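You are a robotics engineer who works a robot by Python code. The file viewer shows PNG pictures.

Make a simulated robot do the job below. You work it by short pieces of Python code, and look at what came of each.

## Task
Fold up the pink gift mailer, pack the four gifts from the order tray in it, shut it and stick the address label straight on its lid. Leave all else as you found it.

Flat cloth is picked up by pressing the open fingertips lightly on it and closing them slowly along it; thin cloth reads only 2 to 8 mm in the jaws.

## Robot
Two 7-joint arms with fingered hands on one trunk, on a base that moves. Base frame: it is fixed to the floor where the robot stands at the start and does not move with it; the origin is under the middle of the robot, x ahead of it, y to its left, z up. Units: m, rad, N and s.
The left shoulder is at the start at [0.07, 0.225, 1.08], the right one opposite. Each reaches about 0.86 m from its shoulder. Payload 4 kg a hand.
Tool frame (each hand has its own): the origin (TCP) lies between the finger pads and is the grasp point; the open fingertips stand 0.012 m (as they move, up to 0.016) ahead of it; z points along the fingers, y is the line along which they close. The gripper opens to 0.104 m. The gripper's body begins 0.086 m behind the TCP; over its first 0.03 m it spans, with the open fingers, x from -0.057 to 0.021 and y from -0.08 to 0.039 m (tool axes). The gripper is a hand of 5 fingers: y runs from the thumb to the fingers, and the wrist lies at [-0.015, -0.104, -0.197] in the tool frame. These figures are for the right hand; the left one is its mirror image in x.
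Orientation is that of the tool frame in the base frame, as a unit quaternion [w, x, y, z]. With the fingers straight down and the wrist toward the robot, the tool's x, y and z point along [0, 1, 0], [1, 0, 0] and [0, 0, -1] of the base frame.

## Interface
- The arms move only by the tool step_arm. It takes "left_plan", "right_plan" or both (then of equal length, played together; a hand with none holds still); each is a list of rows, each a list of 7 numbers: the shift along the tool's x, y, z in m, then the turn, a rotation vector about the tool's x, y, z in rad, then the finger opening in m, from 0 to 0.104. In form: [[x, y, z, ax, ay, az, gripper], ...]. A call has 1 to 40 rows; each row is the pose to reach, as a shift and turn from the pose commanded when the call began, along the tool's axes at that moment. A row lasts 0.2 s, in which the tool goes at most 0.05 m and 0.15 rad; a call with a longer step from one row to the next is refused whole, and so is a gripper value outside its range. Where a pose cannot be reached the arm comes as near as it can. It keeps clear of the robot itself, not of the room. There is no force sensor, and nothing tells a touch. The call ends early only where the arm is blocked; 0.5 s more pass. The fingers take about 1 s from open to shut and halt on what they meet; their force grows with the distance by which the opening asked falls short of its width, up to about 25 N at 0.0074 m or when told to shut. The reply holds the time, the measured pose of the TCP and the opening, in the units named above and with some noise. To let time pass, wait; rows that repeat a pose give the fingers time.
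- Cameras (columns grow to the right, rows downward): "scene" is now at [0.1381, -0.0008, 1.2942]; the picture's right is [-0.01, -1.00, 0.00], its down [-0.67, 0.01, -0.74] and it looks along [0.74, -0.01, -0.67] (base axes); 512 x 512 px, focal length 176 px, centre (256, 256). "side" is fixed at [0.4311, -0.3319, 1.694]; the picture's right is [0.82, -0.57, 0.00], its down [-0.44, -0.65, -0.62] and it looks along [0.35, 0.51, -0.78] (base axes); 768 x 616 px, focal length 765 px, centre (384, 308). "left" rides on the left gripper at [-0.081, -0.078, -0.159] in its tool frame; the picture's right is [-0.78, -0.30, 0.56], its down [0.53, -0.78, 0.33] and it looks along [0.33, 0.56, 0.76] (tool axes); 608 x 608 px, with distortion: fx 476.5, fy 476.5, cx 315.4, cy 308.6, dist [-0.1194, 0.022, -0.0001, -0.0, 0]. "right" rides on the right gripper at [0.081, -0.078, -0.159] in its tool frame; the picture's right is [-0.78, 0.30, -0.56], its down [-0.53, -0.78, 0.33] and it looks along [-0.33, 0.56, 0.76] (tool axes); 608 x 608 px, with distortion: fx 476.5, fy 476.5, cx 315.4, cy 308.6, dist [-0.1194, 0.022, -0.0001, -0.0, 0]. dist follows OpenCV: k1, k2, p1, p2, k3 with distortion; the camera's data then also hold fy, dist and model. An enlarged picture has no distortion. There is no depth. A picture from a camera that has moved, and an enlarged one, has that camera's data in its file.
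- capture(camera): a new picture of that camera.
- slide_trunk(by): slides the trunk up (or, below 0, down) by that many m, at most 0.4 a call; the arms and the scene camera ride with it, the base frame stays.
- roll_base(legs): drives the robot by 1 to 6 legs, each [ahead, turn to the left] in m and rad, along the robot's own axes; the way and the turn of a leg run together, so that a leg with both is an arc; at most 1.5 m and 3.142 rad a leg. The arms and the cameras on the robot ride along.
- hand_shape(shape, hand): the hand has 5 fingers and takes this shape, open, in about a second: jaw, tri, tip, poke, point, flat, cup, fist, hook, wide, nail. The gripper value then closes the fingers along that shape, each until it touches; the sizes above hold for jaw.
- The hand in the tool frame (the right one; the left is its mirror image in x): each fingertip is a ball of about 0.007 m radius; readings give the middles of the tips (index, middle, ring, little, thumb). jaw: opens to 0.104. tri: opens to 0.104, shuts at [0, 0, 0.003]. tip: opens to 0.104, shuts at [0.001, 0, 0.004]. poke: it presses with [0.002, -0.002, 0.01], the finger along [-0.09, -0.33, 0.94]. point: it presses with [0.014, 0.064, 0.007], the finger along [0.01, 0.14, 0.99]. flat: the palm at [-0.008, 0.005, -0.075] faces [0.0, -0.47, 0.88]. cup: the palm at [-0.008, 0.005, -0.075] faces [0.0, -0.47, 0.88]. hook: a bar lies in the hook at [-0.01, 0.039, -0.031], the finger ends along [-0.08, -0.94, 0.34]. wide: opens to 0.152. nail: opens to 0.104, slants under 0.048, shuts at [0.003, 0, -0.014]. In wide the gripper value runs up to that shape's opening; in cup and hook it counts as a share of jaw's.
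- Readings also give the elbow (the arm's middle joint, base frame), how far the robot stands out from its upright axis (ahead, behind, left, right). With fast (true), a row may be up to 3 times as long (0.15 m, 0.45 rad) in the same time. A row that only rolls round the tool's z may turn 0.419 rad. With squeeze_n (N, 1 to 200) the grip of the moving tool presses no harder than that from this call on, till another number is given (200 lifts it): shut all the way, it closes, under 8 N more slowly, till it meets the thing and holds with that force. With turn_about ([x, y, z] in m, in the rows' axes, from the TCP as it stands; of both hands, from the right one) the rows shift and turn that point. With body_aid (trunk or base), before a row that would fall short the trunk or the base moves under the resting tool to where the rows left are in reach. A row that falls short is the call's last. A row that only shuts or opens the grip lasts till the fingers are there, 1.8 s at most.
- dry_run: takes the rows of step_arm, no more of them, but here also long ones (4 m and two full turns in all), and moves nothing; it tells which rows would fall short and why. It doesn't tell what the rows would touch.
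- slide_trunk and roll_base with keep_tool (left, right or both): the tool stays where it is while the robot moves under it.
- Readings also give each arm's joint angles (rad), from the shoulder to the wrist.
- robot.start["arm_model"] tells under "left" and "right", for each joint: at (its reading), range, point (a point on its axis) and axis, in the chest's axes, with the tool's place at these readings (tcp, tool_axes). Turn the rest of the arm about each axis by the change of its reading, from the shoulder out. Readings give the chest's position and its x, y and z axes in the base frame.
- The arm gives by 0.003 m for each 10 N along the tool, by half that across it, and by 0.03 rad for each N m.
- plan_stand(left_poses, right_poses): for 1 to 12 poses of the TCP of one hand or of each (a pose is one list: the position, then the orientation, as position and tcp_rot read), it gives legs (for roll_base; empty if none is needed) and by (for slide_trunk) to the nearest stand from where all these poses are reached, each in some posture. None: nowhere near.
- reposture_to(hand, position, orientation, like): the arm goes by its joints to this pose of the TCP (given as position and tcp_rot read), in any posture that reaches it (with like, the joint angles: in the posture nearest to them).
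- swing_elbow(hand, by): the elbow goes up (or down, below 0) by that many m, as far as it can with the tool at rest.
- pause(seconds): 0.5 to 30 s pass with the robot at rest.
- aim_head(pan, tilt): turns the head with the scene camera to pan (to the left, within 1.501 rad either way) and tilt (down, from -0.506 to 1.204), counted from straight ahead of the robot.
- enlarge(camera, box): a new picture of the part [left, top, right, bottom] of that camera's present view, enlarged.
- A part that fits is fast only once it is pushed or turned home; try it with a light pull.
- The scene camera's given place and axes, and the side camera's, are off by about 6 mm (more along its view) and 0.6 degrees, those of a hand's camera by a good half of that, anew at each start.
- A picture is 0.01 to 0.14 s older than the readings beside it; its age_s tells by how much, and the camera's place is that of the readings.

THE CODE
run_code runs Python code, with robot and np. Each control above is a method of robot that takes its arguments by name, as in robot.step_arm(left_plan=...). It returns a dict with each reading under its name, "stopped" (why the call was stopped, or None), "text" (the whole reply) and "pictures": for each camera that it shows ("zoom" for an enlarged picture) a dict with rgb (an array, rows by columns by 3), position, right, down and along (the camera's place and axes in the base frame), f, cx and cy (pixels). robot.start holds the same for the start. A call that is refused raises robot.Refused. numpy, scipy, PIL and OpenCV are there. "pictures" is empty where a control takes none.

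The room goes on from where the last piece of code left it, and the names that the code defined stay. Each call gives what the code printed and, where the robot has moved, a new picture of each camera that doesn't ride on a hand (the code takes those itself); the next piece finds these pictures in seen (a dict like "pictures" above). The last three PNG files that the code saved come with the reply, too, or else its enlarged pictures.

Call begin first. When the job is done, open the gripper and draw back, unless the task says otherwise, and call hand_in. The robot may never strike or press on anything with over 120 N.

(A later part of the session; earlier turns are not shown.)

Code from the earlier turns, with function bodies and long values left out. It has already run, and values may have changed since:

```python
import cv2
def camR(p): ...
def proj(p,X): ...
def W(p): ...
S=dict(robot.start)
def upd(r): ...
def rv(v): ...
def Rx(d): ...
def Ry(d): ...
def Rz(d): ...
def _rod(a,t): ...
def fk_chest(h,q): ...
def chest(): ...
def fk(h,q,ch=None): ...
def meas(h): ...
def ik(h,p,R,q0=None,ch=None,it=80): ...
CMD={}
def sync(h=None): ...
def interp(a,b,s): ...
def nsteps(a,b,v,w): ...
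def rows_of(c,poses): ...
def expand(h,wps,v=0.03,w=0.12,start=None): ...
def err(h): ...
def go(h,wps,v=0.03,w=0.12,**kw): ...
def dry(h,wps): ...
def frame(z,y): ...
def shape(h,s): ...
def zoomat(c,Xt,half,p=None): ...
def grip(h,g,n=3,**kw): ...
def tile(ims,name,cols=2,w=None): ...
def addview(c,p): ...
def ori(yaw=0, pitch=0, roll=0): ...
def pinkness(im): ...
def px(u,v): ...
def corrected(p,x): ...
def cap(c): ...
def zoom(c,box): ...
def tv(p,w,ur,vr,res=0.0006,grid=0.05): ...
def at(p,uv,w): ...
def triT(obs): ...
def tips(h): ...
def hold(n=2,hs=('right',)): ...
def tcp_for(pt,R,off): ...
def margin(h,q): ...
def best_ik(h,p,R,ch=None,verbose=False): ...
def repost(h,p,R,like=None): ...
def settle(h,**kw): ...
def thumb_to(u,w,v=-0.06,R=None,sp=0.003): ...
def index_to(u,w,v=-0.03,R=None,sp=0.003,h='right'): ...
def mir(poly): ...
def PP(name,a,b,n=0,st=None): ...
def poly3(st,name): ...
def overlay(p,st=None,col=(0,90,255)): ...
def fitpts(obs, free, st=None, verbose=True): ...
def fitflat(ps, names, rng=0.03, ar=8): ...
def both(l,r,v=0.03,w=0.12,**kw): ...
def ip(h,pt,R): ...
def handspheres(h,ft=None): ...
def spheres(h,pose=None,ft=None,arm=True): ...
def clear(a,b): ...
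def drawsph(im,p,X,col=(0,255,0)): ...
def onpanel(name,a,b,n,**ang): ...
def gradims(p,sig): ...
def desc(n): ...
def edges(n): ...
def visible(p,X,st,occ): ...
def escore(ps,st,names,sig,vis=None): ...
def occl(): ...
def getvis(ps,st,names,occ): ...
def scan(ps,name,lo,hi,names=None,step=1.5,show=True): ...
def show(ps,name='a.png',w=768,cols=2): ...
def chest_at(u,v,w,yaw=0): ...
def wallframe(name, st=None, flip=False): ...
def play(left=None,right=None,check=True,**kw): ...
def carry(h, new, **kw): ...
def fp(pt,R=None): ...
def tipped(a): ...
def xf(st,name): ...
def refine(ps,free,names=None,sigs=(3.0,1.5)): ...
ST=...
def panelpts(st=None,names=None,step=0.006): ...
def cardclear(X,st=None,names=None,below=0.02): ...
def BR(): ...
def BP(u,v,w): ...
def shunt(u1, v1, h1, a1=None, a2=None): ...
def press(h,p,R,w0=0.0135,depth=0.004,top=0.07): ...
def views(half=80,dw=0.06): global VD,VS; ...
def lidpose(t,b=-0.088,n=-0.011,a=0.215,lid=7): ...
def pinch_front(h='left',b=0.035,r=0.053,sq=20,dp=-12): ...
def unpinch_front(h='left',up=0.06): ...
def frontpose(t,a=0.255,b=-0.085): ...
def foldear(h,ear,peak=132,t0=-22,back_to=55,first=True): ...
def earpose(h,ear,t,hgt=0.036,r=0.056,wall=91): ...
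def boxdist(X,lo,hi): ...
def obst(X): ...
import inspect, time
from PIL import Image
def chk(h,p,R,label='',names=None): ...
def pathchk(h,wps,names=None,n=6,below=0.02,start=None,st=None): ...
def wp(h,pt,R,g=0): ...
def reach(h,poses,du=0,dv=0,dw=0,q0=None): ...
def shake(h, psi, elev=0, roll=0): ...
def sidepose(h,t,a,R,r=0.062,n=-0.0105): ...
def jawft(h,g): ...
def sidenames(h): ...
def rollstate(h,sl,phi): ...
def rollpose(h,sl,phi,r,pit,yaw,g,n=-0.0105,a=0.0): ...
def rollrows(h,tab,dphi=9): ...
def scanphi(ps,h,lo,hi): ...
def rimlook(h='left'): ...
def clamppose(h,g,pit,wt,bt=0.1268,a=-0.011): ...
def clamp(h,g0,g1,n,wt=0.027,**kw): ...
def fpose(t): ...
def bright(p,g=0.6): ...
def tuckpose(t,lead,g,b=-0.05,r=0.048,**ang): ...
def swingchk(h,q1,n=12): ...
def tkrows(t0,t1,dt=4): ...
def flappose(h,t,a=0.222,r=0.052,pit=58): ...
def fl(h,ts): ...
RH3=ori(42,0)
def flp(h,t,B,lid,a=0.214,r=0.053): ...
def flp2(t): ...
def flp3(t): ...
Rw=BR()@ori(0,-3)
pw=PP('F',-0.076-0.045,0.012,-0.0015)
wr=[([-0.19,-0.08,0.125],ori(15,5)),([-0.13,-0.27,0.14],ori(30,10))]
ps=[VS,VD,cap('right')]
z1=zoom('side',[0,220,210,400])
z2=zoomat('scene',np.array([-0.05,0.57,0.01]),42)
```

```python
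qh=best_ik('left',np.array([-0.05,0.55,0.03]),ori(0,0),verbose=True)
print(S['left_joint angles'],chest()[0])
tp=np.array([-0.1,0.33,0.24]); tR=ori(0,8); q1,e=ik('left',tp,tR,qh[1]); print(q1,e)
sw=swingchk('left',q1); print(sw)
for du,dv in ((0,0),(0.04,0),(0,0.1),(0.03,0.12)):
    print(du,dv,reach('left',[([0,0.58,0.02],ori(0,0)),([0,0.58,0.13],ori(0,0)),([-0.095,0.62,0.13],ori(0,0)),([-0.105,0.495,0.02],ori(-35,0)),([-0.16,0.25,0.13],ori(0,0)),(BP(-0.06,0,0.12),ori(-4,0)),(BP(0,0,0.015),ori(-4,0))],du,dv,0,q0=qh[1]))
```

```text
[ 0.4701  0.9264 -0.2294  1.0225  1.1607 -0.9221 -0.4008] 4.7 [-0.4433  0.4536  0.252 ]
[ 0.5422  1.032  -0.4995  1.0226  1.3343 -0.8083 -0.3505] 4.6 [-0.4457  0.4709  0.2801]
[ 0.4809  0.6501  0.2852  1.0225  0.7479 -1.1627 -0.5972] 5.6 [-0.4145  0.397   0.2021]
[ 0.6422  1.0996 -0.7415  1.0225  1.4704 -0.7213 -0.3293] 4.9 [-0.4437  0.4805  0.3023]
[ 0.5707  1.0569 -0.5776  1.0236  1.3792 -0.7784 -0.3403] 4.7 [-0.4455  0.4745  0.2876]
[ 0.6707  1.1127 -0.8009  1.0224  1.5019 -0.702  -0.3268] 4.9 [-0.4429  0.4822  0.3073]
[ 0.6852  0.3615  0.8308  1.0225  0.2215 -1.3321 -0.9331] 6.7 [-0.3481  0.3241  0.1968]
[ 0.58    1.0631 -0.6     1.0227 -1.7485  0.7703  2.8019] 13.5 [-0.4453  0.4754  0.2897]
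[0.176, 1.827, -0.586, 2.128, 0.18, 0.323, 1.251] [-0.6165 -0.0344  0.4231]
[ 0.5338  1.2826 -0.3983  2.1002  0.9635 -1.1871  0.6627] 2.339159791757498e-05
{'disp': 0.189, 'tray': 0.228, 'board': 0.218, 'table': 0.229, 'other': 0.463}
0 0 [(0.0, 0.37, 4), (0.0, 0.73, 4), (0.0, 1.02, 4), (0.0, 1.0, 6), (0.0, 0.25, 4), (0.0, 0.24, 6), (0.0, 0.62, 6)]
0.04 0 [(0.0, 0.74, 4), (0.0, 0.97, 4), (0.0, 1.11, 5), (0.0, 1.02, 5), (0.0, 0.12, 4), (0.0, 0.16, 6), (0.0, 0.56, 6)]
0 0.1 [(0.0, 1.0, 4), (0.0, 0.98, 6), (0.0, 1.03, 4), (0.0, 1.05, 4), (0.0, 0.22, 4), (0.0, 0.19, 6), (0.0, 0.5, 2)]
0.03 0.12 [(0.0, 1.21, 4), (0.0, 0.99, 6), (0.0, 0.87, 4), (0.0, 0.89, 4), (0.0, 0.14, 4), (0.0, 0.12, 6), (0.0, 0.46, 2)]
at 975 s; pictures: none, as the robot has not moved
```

```python
repost('left',tp,tR,like=q1)
shape('left','jaw'); sync('left'); grip('left',0.075,n=2)
go('left',[([-0.08,0.27,0.2],ori(0,8))],v=0.03)
z1=zoom('side',[0,220,210,400])
z2=zoomat('scene',np.array([-0.05,0.57,0.01]),40)
go('left',[([-0.0,0.60,0.17],ori(0,5))],v=0.03); settle('left')
z3=cap('left')
tile([z1,z2,z3],'a.png',w=900,cols=2)
```

```text
left [-0.1004  0.3299  0.2397] [0.541, 1.295, -0.415, 2.105, 0.962, -1.171, 0.672] elbow [-0.4876  0.5079  0.3514]
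left at [-0.0808  0.2683  0.2019] err [-0.0008 -0.0017  0.0019] [-0.0026 -0.0003 -0.0035] gap 0.0746
left at [-0.0002  0.5987  0.1697] err [-0.0002 -0.0013 -0.0003] [-0.0058  0.0002 -0.0014] gap 0.0746
left at [-0.0009  0.601   0.1698] err [-0.0009  0.001  -0.0002] [0.0031 0.0084 0.0017] gap 0.0746
at 986 s; pictures: scene, side, a.png
```

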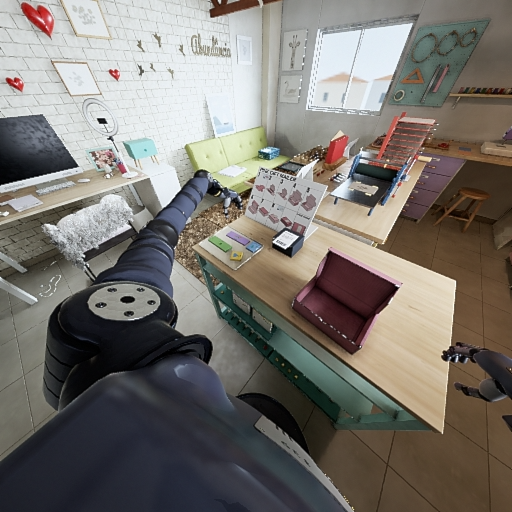

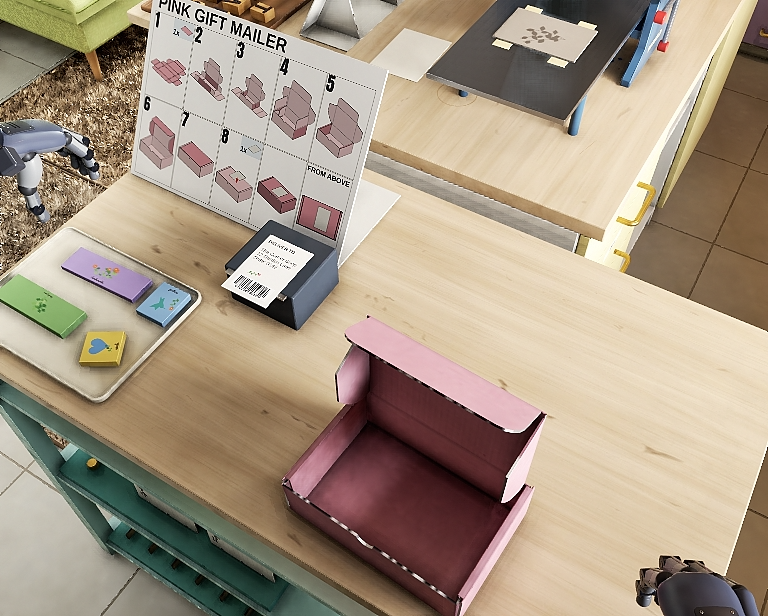

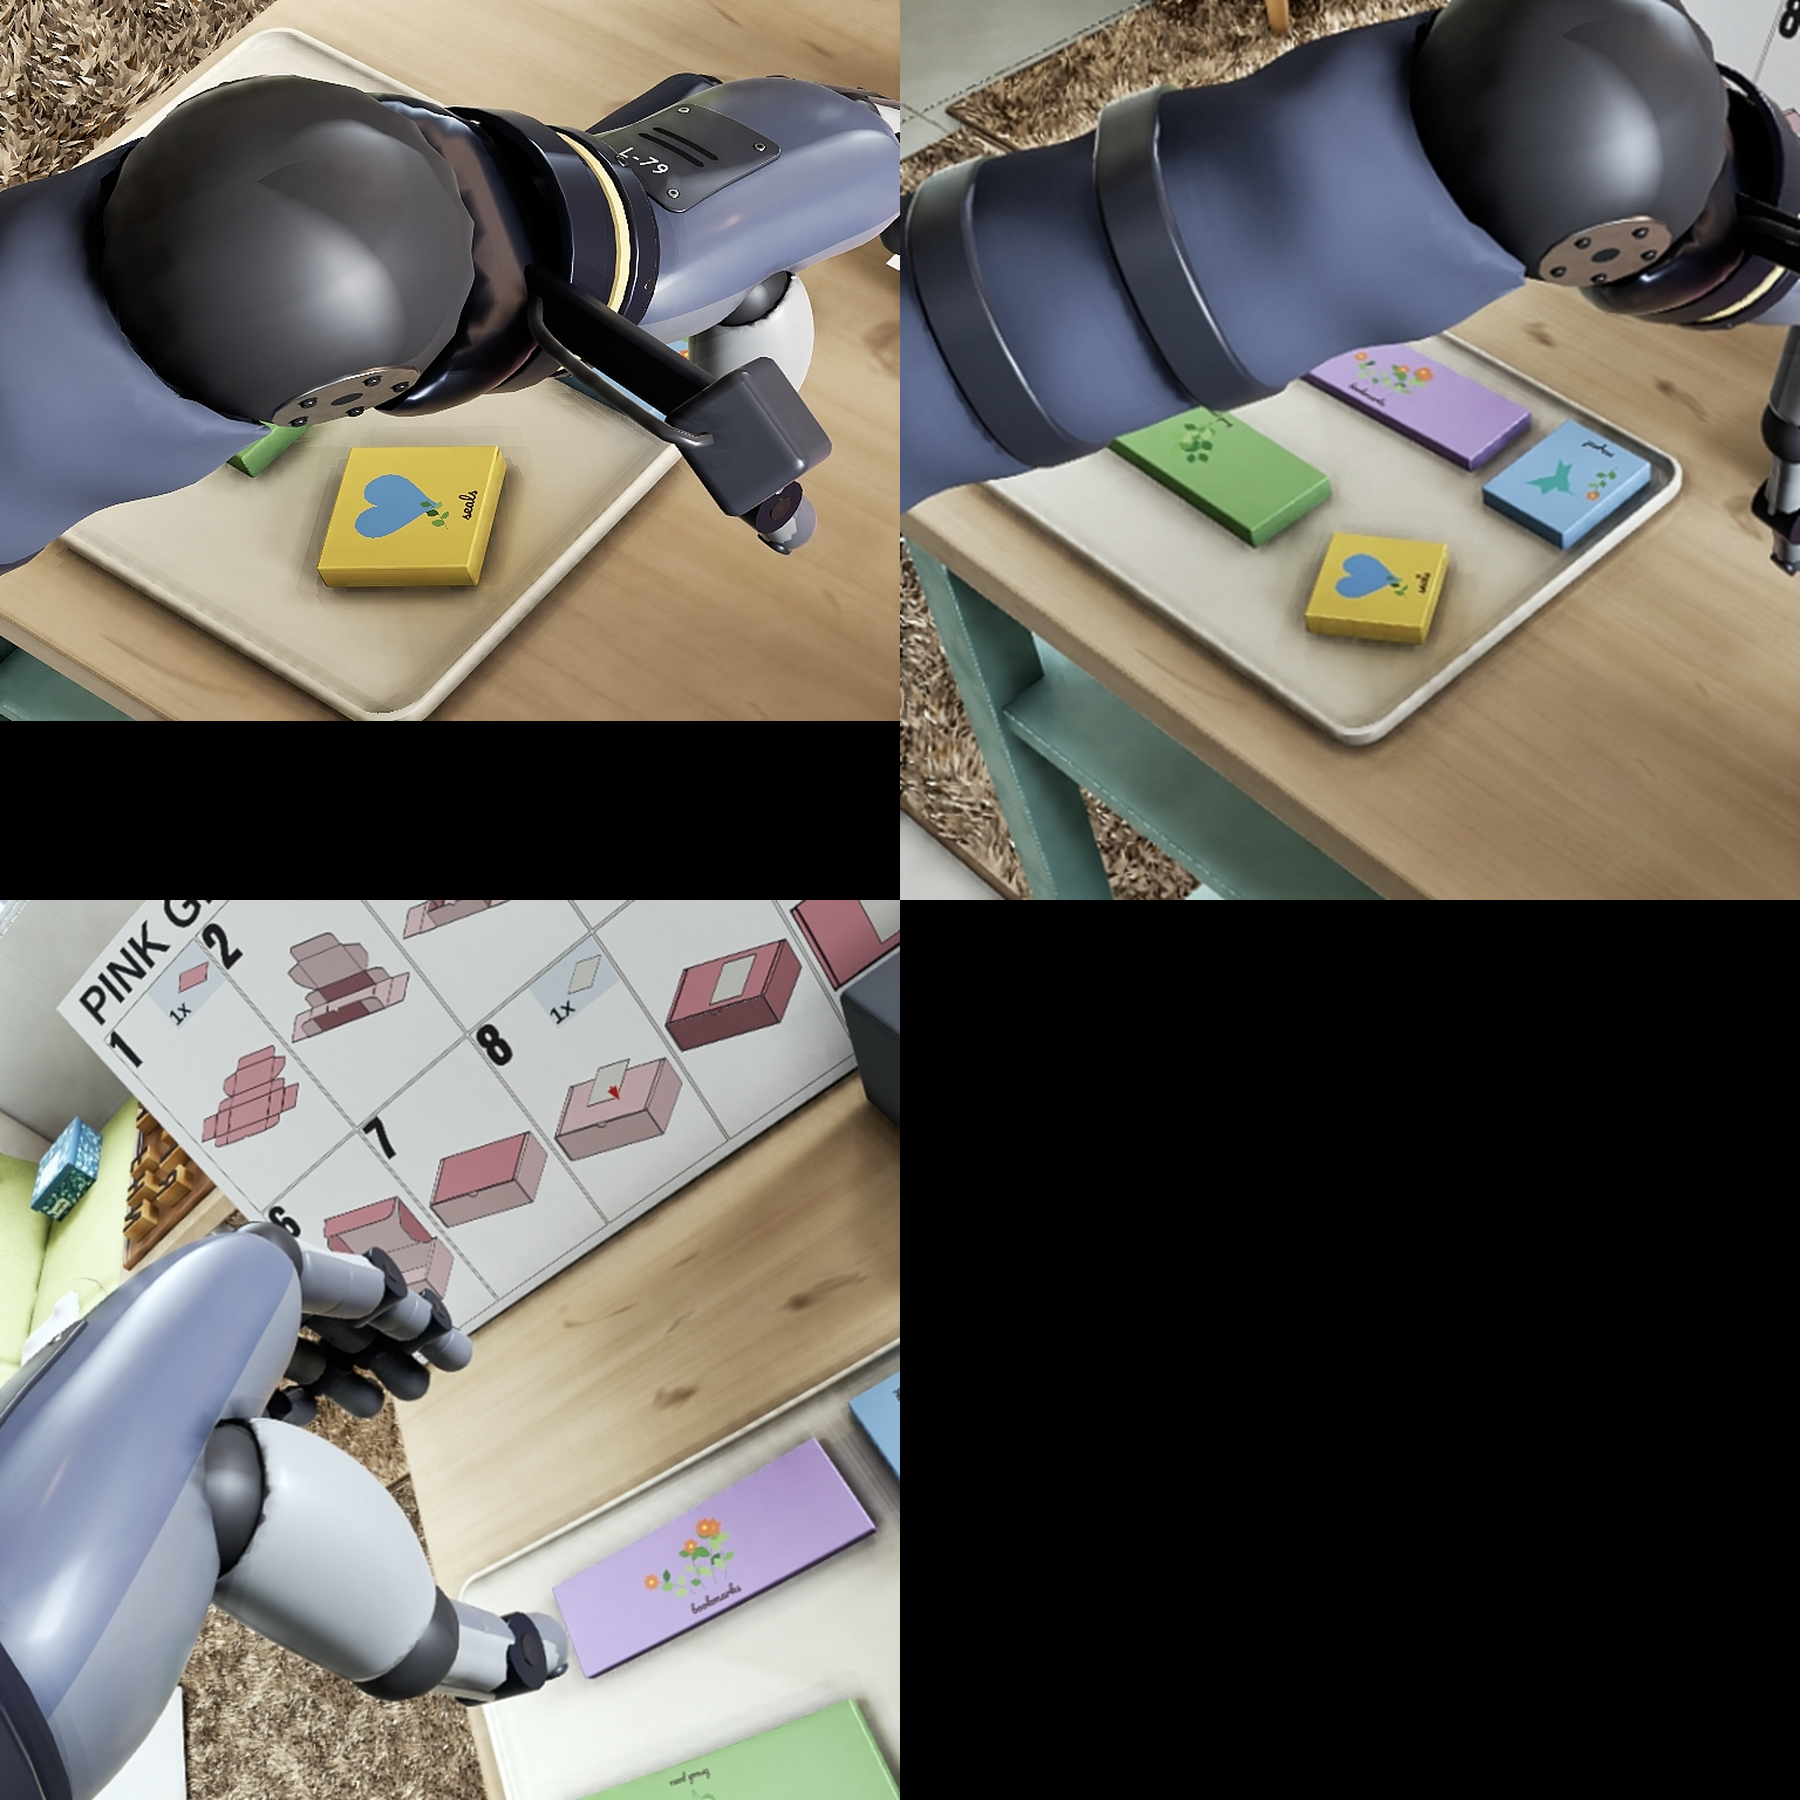

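```python
z1=zoom('side',[0,220,210,400])
z2=zoomat('scene',np.array([-0.05,0.57,0.01]),36)
print(z1['rgb'].shape,z2['rgb'].shape)
Image.fromarray(z1['rgb']).resize((1536,1232),Image.LANCZOS).save('a.png')
Image.fromarray(z2['rgb']).resize((1536,1536),Image.LANCZOS).save('b.png')
```

```text
(616, 768, 3) (512, 512, 3)
at 986 s; pictures: a.png, b.png
```

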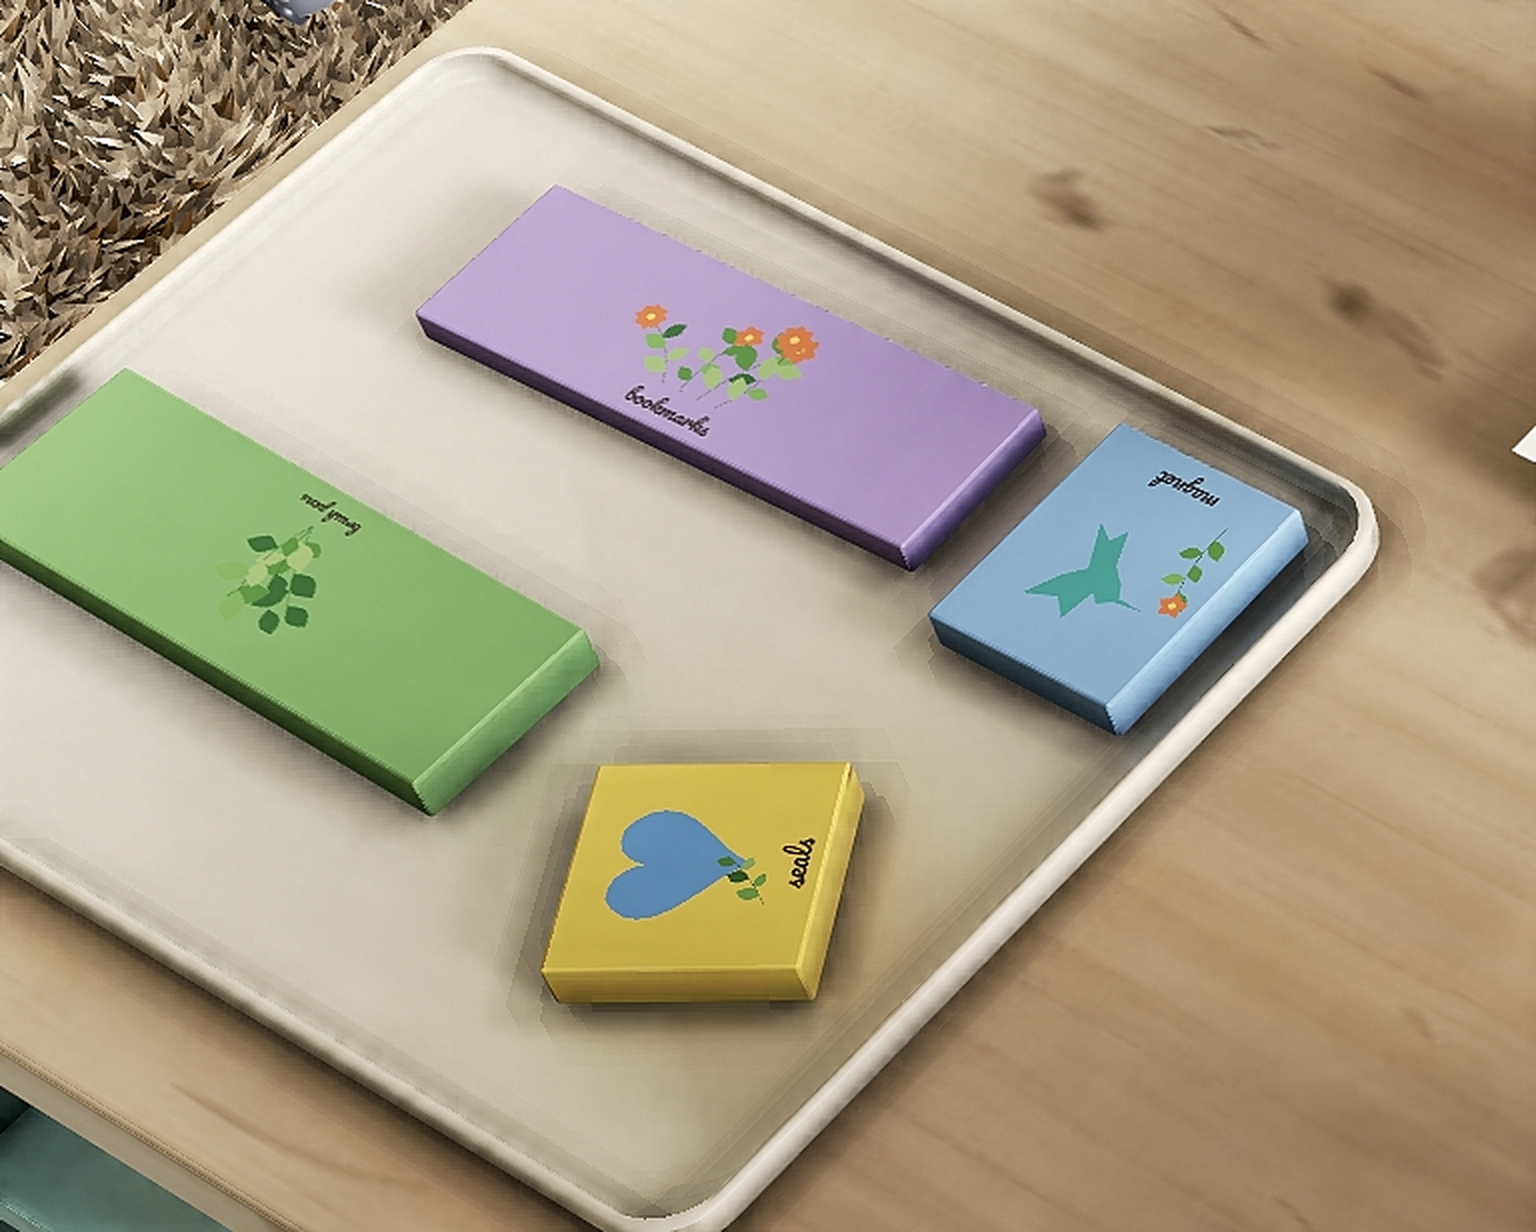

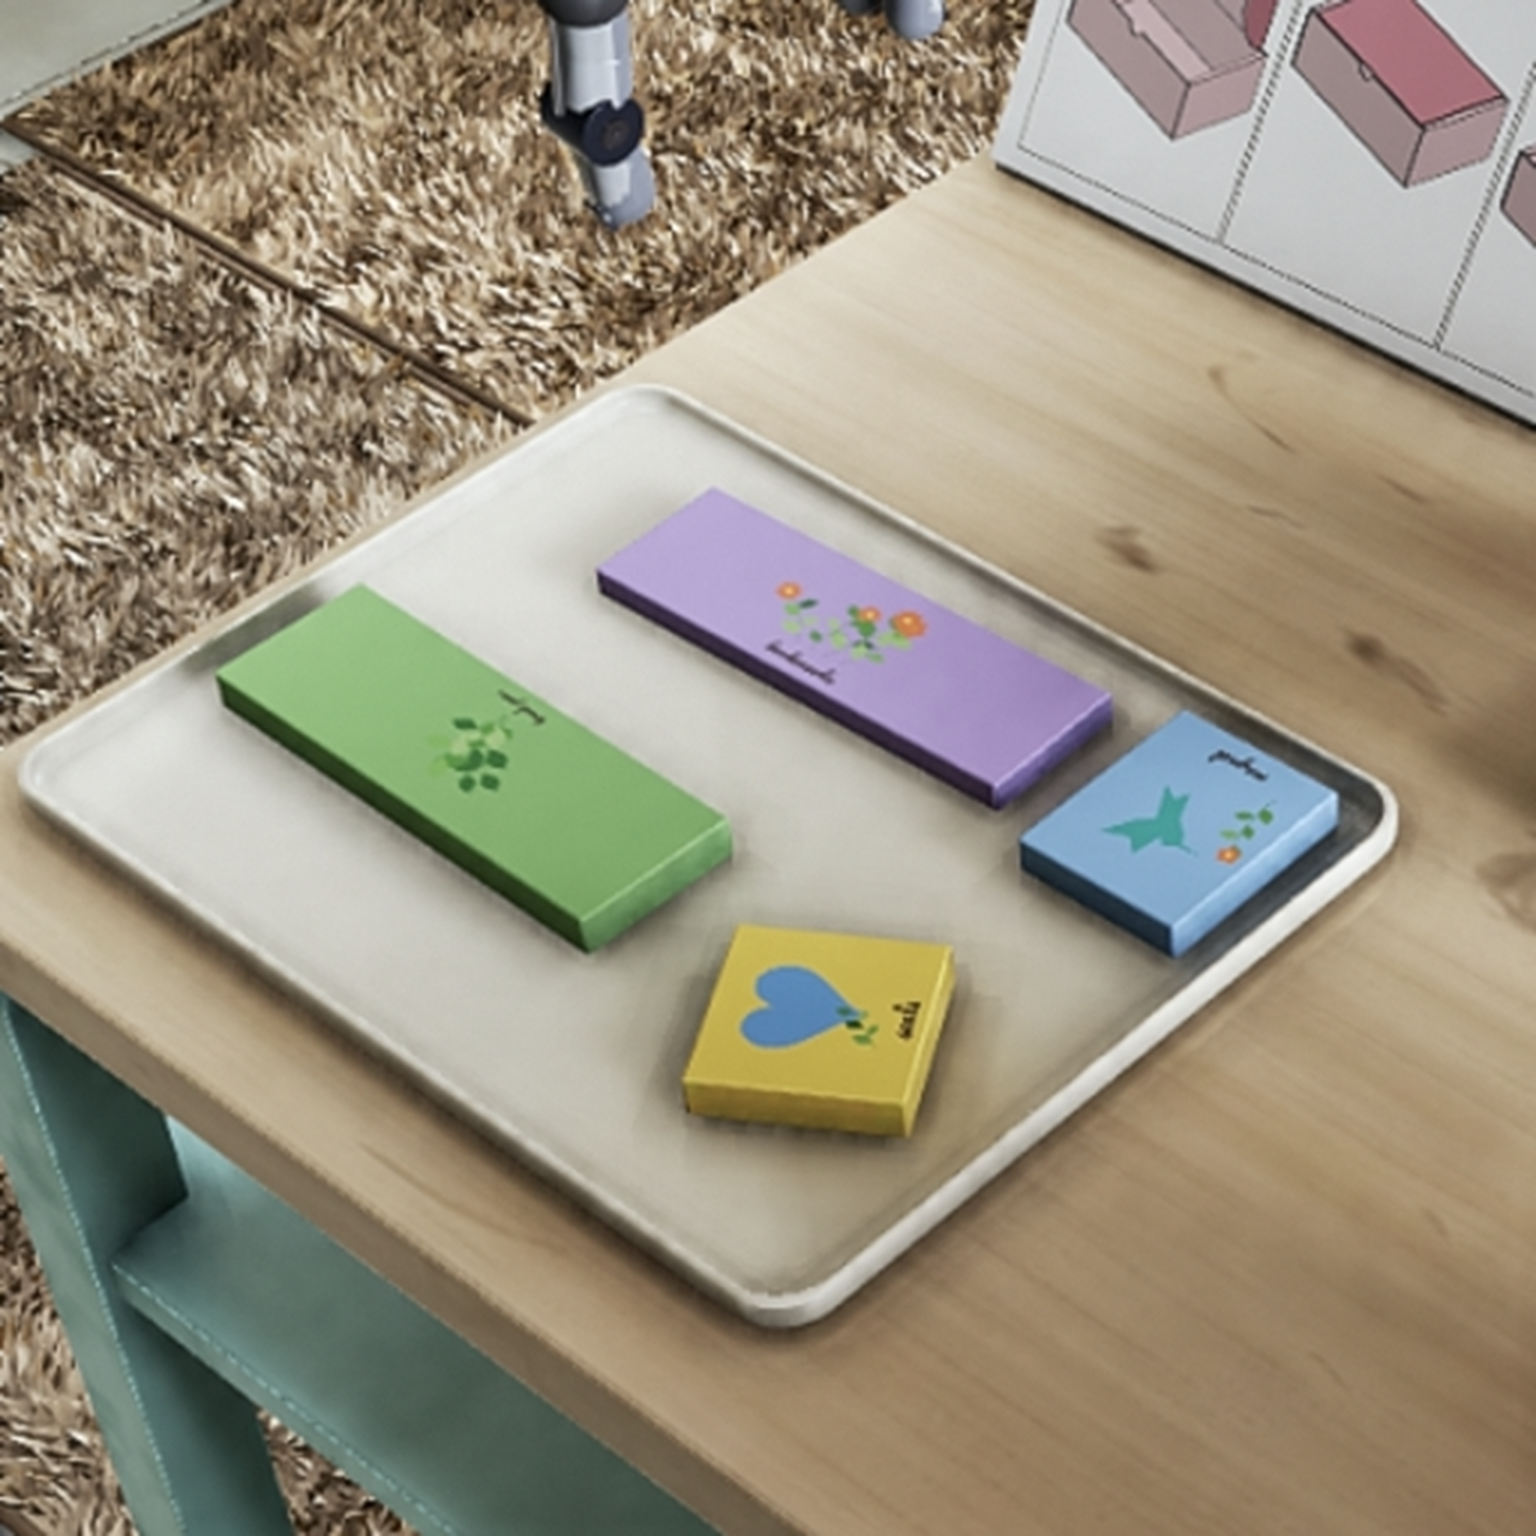

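```python
OB={'purple':dict(s=[(555,184),(1034,407),(902,546),(415,313),(912,571)],c=[(714,487),(1111,697),(993,783),(595,569),(996,809)],l=[(553,690),(817,539),(875,626),(587,776),None]),
'blue':dict(s=[(1122,425),(1298,510),(1106,705),(929,614),(1119,735)],c=[(1184,712),(1337,790),(1172,926),(1020,843),(1174,958)],l=[(849,502),None,None,None,None]),
'green':dict(s=[(125,368),(584,628),(412,783),None,(432,816)],c=[(360,584),(728,817),(581,918),(215,676),(589,953)],l=[None,(855,799),None,None,None]),
'yellow':dict(s=[(599,766),(850,762),(798,966),(541,968),(814,1000)],c=[(738,924),(951,945),(905,1104),(683,1077),(909,1138)],l=[None]*5)}
from scipy.optimize import least_squares
def gcorners(x,w0):
    u,v,yaw,A,Bb,th=x; R=Rz(yaw); loc=np.array([[A,Bb,2],[A,-Bb,2],[-A,-Bb,2],[-A,Bb,2],[-A,-Bb,0]])/2*[1,1,th]
    return loc@R.T+[u,v,w0]
X0={'purple':[0,0.58,0,0.05,0.14,0.012],'blue':[0,0.475,0,0.07,0.05,0.012],'green':[-0.095,0.62,0,0.05,0.13,0.012],'yellow':[-0.105,0.495,30,0.055,0.055,0.012]}
cams={'s':(z1,0.5),'c':(z2,1/3),'l':(z3,608/900)}
def res(z):
    out=[]
    for i,g in enumerate(OB):
        C_=gcorners(z[6*i:6*i+6],z[24])
        for k,(p,sc) in cams.items():
            off={'s':np.r_[z[25:27],0],'c':np.r_[z[27:29],0],'l':np.zeros(3)}[k]
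            uv=proj(p,np.array([W(c+off) for c in C_]))
            for j,o in enumerate(OB[g][k]):
                if o is not None:
                    d=np.linalg.norm(W(C_[j])-p['position']); out+=list((uv[j]-(np.array(o)+0.5)*sc+0.5)*d/p['f']*1000)
    return np.r_[out,z[25:29]*300]
r=least_squares(res,np.r_[np.ravel(list(X0.values())),0.004,0,0,0,0],x_scale=np.r_[[.001,.001,1,.001,.001,.001]*4,[.001]*5])
GF={g:r.x[6*i:6*i+6] for i,g in enumerate(OB)}
for g in GF: print(g,np.round(GF[g],4))
print(r.x[24:],np.sqrt(np.mean(r.fun**2)))
for nm,a,b in [('rim FR',(1372,520),(1392,805)),('rim FL',(480,48),(640,386))]:
    print(nm,triT([(z1,np.array(a)/2),(z2,np.array(b)/3)]))
```

```text
purple [0.0007 0.5893 1.6012 0.0436 0.1388 0.0077]
blue [-0.0002  0.4761  0.694   0.0617  0.0484  0.0094]
green [-0.0946  0.6274 -0.918   0.0473  0.1378  0.0119]
yellow [-0.105   0.4945 31.3077  0.0507  0.0512  0.0119]
[ 0.0057  0.0004 -0.      0.0007 -0.0001] 0.32876736626245445
rim FR (array([0.039 , 0.4394, 0.0118]), [0.0008, 0.0008])
rim FL (array([ 0.0518,  0.7202, -0.0001]), [0.0012, 0.0012])
at 986 s; pictures: none, as the robot has not moved
```

```python
upd(robot.aim_head(pan=0.25,tilt=0.85))
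grip('right',0.004,n=3)
views(70,0.1); ps=[VS,VD,cap('right')]
refine(ps,['u','v','yaw','F','B','lid','tuck','fL','fR'])
Rl=BR()@ori(12,62)
def lidpush(tot,B): 
    return (tcp_for(onpanel('lid',0.25,-0.005,0.0075,B=B,lid=tot-B),Rl,jawft('right',0.004)[1]),Rl,0.004)
P=lidpush(108,ST['B'])
wr=[([-0.19,-0.15,0.17],ori(25,45),0.004),(P[0]+[-0.08,-0.01,0],Rl,0.004),P]
pathchk('right',wr)
for tot,B in ((96,90),(85,87),(72,85)):
    s=dict(ST); s.update(B=B,lid=tot-B); print(tot,cardclear(spheres('right',lidpush(tot,B)),s))
go('right',wr,v=0.03)
go('right',[lidpush(84,87),lidpush(73,85)],v=0.006); hold(1)
pk=zoomat('side',BP(0.05,0,0.1),150)
go('right',[lidpush(90,87)],v=0.008,quiet=True); go('right',wr[1:2],v=0.025,quiet=True)
ST.update(B=86,lid=-4)
views(70,0.1); ps=[VS,VD,cap('right')]
refine(ps,['u','v','yaw'],['F','SL','SR','iL','iR','floor'],sigs=(5,2)); scan(ps,'lid',-20,15,['lid','tuck','fL','fR'])
refine(ps,['u','v','yaw','F','B','lid','tuck','fL','fR'])
tile([overlay(VS),overlay(VD),pk,overlay(ps[2])],'a.png',w=768)
```

```text
{'u': -0.0944, 'v': 0.0141, 'yaw': -4.6, 'F': 86.4, 'B': 90.2, 'lid': 5.4, 'tuck': 60.4, 'fL': 95.3, 'fR': 92.9}
right seg 0 {}
right seg 1 {}
right seg 2 {}
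96 {'lid': (-0.0, 42), 'tuck': (0.01, 27)}
85 {'lid': (-0.0, 42), 'tuck': (0.019, 20)}
72 {'lid': (0.001, 26)}
right at [-0.0634  0.0199  0.1613] err [ 0.0025  0.0039 -0.0028] [-0.0034  0.0044  0.0011] gap 0.005
right at [0.0011 0.0119 0.1652] err [ 0.0014  0.0013 -0.0036] [-0.0034  0.0044  0.0011] gap 0.005
{'u': -0.0807, 'v': 0.0072, 'yaw': 1.0}
lid 5.5 score 766.7 median 445.2
{'u': -0.0806, 'v': 0.0072, 'yaw': 1.2, 'F': 85.4, 'B': 90.1, 'lid': -0.5, 'tuck': 59.5, 'fL': 94.5, 'fR': 90.9}
at 999 s; pictures: scene, side, a.png
```

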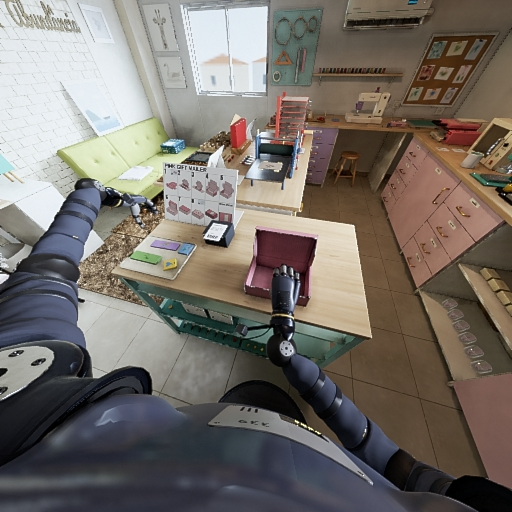

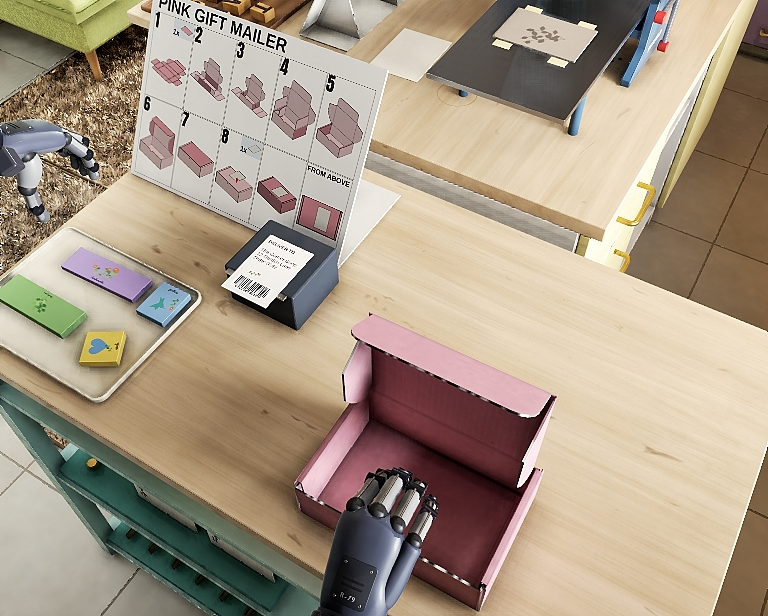

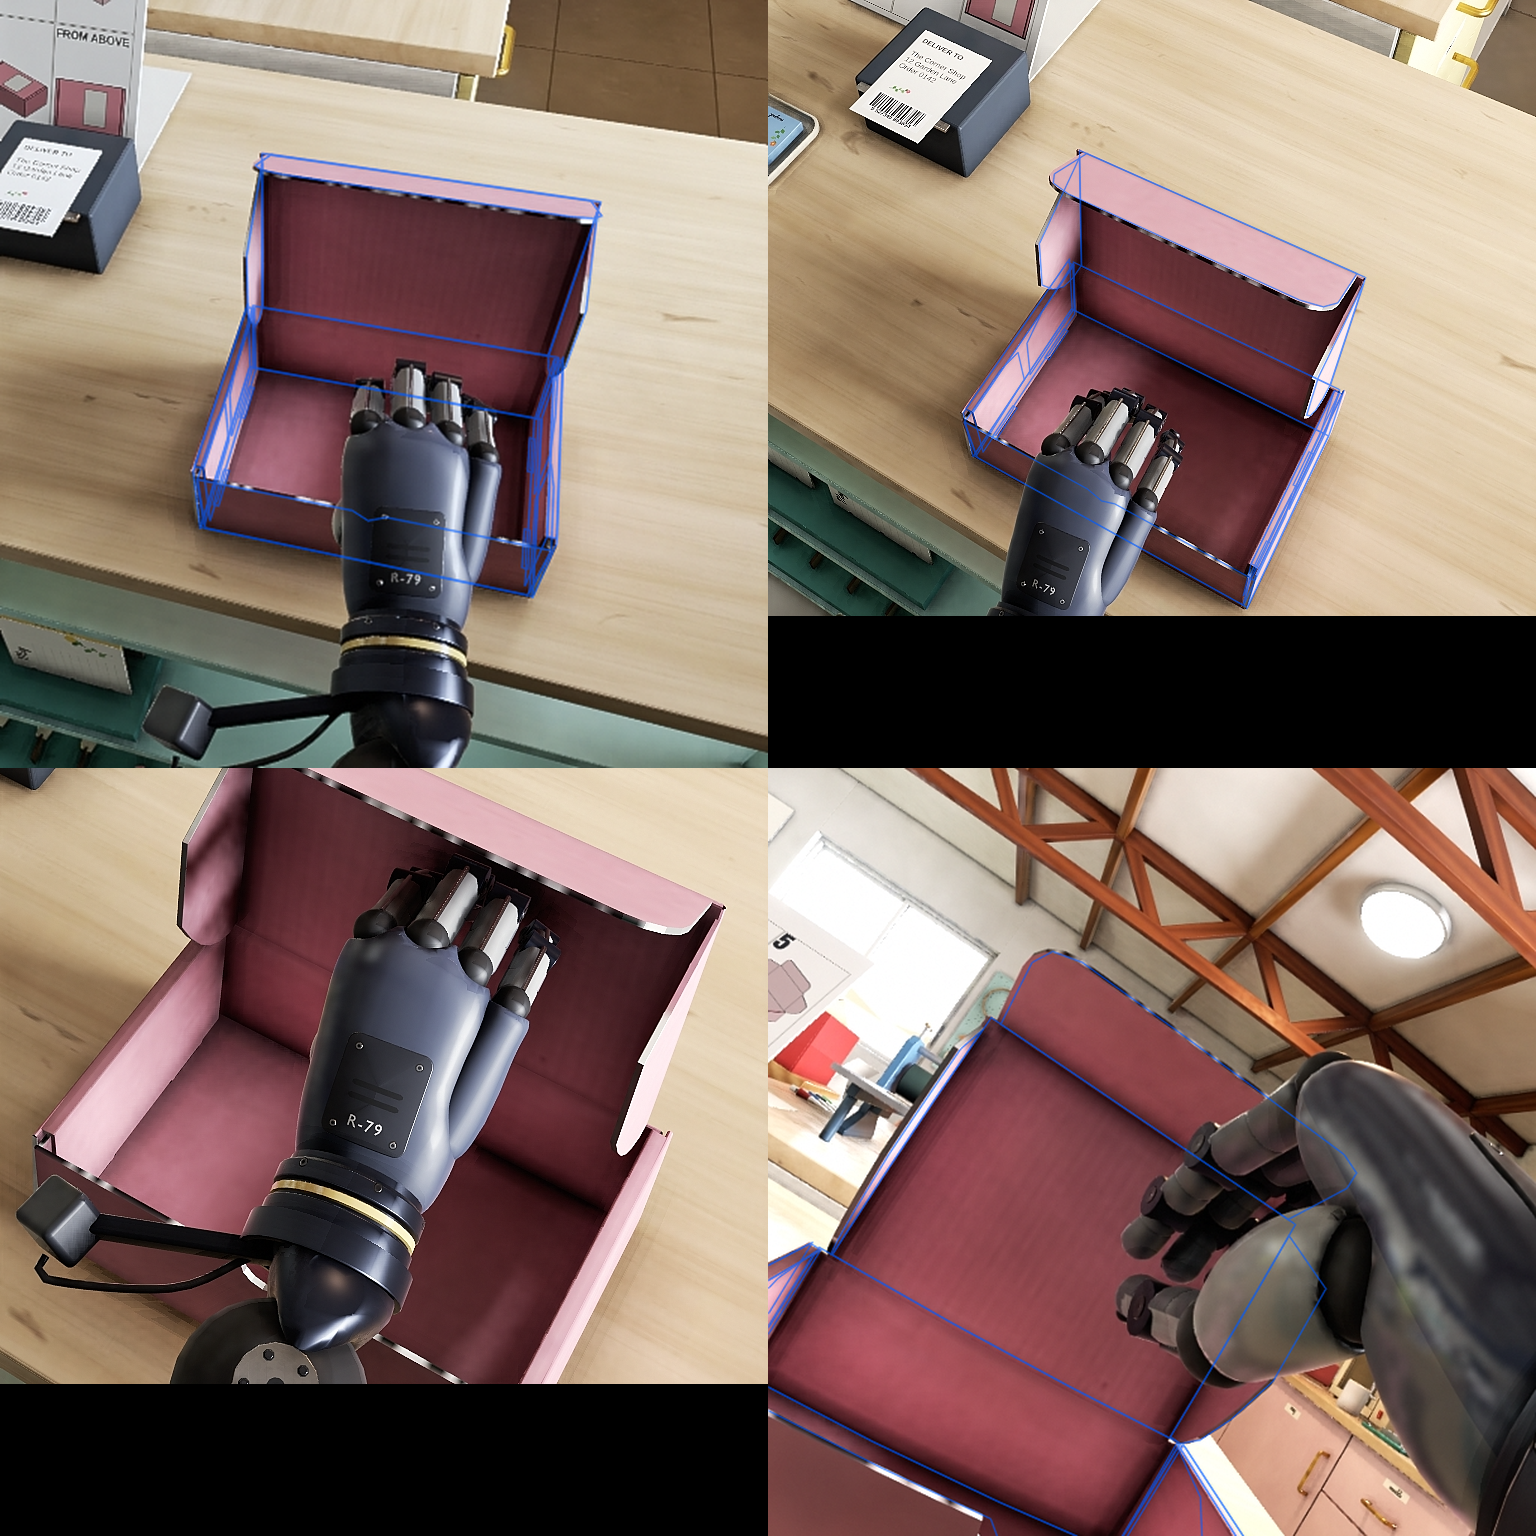

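```python
go('right',[([-0.17,-0.14,0.16],ori(25,45)),([-0.11,-0.27,0.14],ori(30,20))],v=0.03,quiet=True)
def inpath(a,b,wz,g):
    R=BR()@ori(0,0)
    return [(BP(-0.085,b+0.03,0.12),R,g),(BP(-0.03,b,0.112),R,g),(BP(a,b,0.085),R,g),(BP(a,b,wz),R,g)]
Sb=S['left_fingertips']; S['left_fingertips']=jawft('left',0.058).tolist()
pathchk('left',inpath(-0.002,0.0,0.014,0.058),start=(np.array([-0.15,0.3,0.13]),ori(0,0)),below=0.03)
S['left_fingertips']=Sb
def gpose(g,w,du=0,dv=-0.004,dyaw=0):
    u,v,yaw=GF[g][:3]; R=ori(yaw+dyaw,0); return (np.array([u,v,w])+Rz(yaw+dyaw)@[du,dv,0],R)
go('left',[(*gpose('green',0.12),0.066),(*gpose('green',0.045),0.066)],v=0.025); settle('left')
pl=cap('left')
def gdraw(p,names=None):
    im=np.ascontiguousarray(p['rgb']).copy()
    for g in names or GF:
        C_=gcorners(GF[g],0.0057); uv=proj(p,np.array([W(c) for c in C_]))
        if np.all((np.array([W(c) for c in C_])-p['position'])@camR(p)[:,2]>0.02) and np.abs(uv).max()<2000: cv2.polylines(im,[np.round(uv[:4]*8).astype(np.int32)],True,(255,0,0),1,cv2.LINE_AA,3)
    q=dict(p); q['rgb']=im; return q
tile([gdraw(pl,['green','purple']),gdraw(zoom('side',[0,220,210,400]))],'a.png',w=768)
print(tips('left'))
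```

```text
left seg 0 {'rL': (0.03, np.float64(0.67), 10)}
left seg 1 {'F': (0.025, np.float64(0.67), 75)}
left seg 2 {'F': (0.027, np.float64(0.17), 75), 'lid': (0.021, np.float64(1.0), 20)}
left seg 3 {'F': (0.021, np.float64(1.0), 72), 'B': (0.021, np.float64(0.67), 20), 'lid': (0.021, np.float64(0.17), 20), 'table': (0.003, np.float64(1.0)), 'floor': (0.0, np.float64(1.0), 10)}
left at [-0.0959  0.6242  0.0431] err [-0.0013  0.0008 -0.0019] [0.0019 0.0083 0.0015] gap 0.0663
left at [-0.0943  0.6232  0.0473] err [ 0.0004 -0.0002  0.0023] [-0.0034 -0.0021  0.0043] gap 0.0663
[[-0.0541  0.6163  0.0429]
 [-0.0536  0.6334  0.0436]
 [-0.053   0.6499  0.0472]
 [-0.0513  0.6653  0.06  ]
 [-0.1347  0.6243  0.0446]]
at 1005 s; pictures: scene, side, a.png
```

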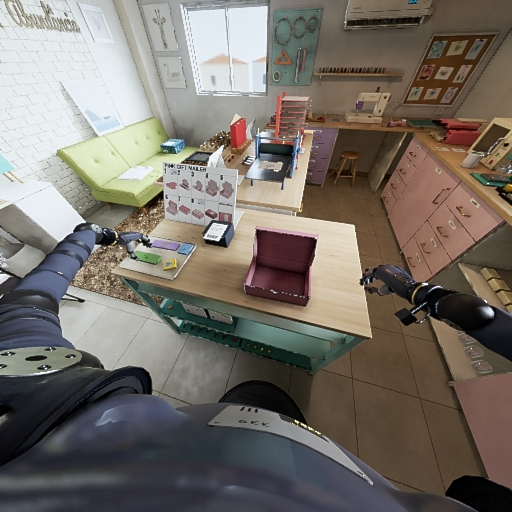

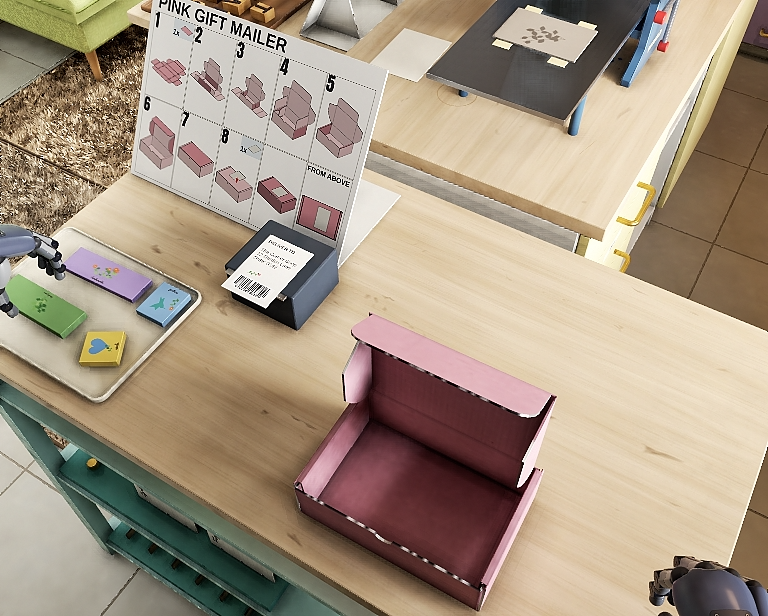

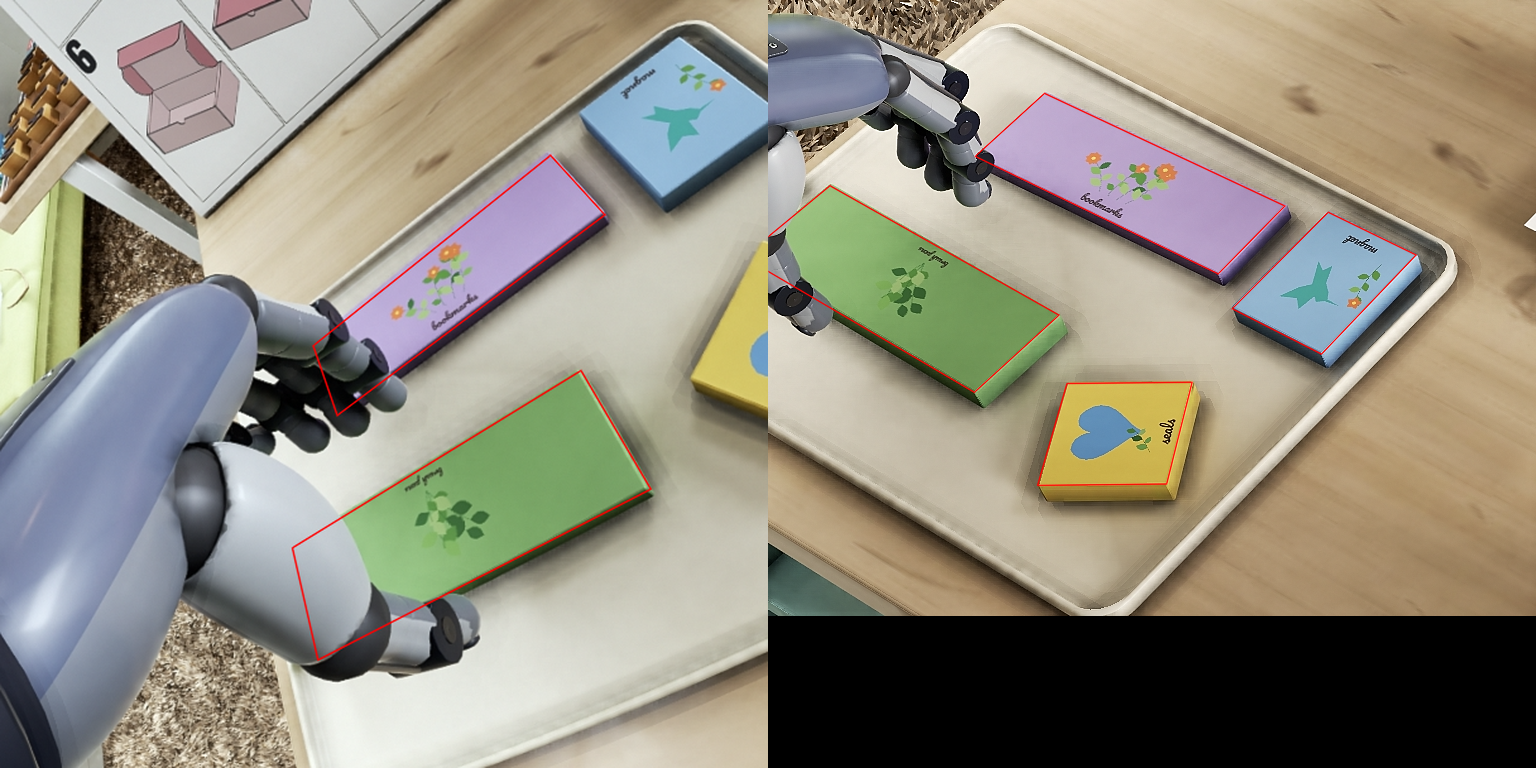

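```python
def avgmeas(h,n=3):
    P=[]
    for i in range(n): hold(1,(h,)); P.append(meas(h)[0])
    return np.mean(P,0)
def lower(h,p,R,g=None,v=0.006):
    go(h,[(np.array(p)+[0,0,0.008],R,g)],v=0.012,quiet=True)
    e=avgmeas(h,2)-CMD[h][0]; CMD[h]=(CMD[h][0]+e,CMD[h][1])
    go(h,[(p,R,g)],v=v,quiet=True); hold(1,(h,)); print('offset was',np.round(e,4),'at',meas(h)[0],'tips w',tips(h)[:,2])
lower('left',*gpose('green',0.0165))
grip('left',0.0,n=4,squeeze_n=10); print(S['left_finger_gap'],S['left_fingertips'])
go('left',[(CMD['left'][0]+[0,0,0.03],None)],v=0.008); hold(1,('left',))
print(S['left_finger_gap'])
tile([cap('left'),zoomat('scene',meas('left')[0],28)],'a.png',w=768)
```

```text
offset was [ 0.0011 -0.0005  0.0009] at [-0.0928  0.6235  0.0159] tips w [0.0115 0.0122 0.0158 0.0286 0.0132]
0.0436 [[-0.0066, 0.0283, 0.0036], [0.0114, 0.0283, 0.0036], [0.027, 0.0276, 0.0], [0.0413, 0.025, -0.0117], [0.0, -0.0319, 0.0029]]
left at [-0.0941  0.6233  0.0472] err [ 0.0006 -0.0001  0.0007] [-0.0034 -0.0021  0.0043] gap 0.0417
0.0417
at 1010 s; pictures: scene, side, a.png
```

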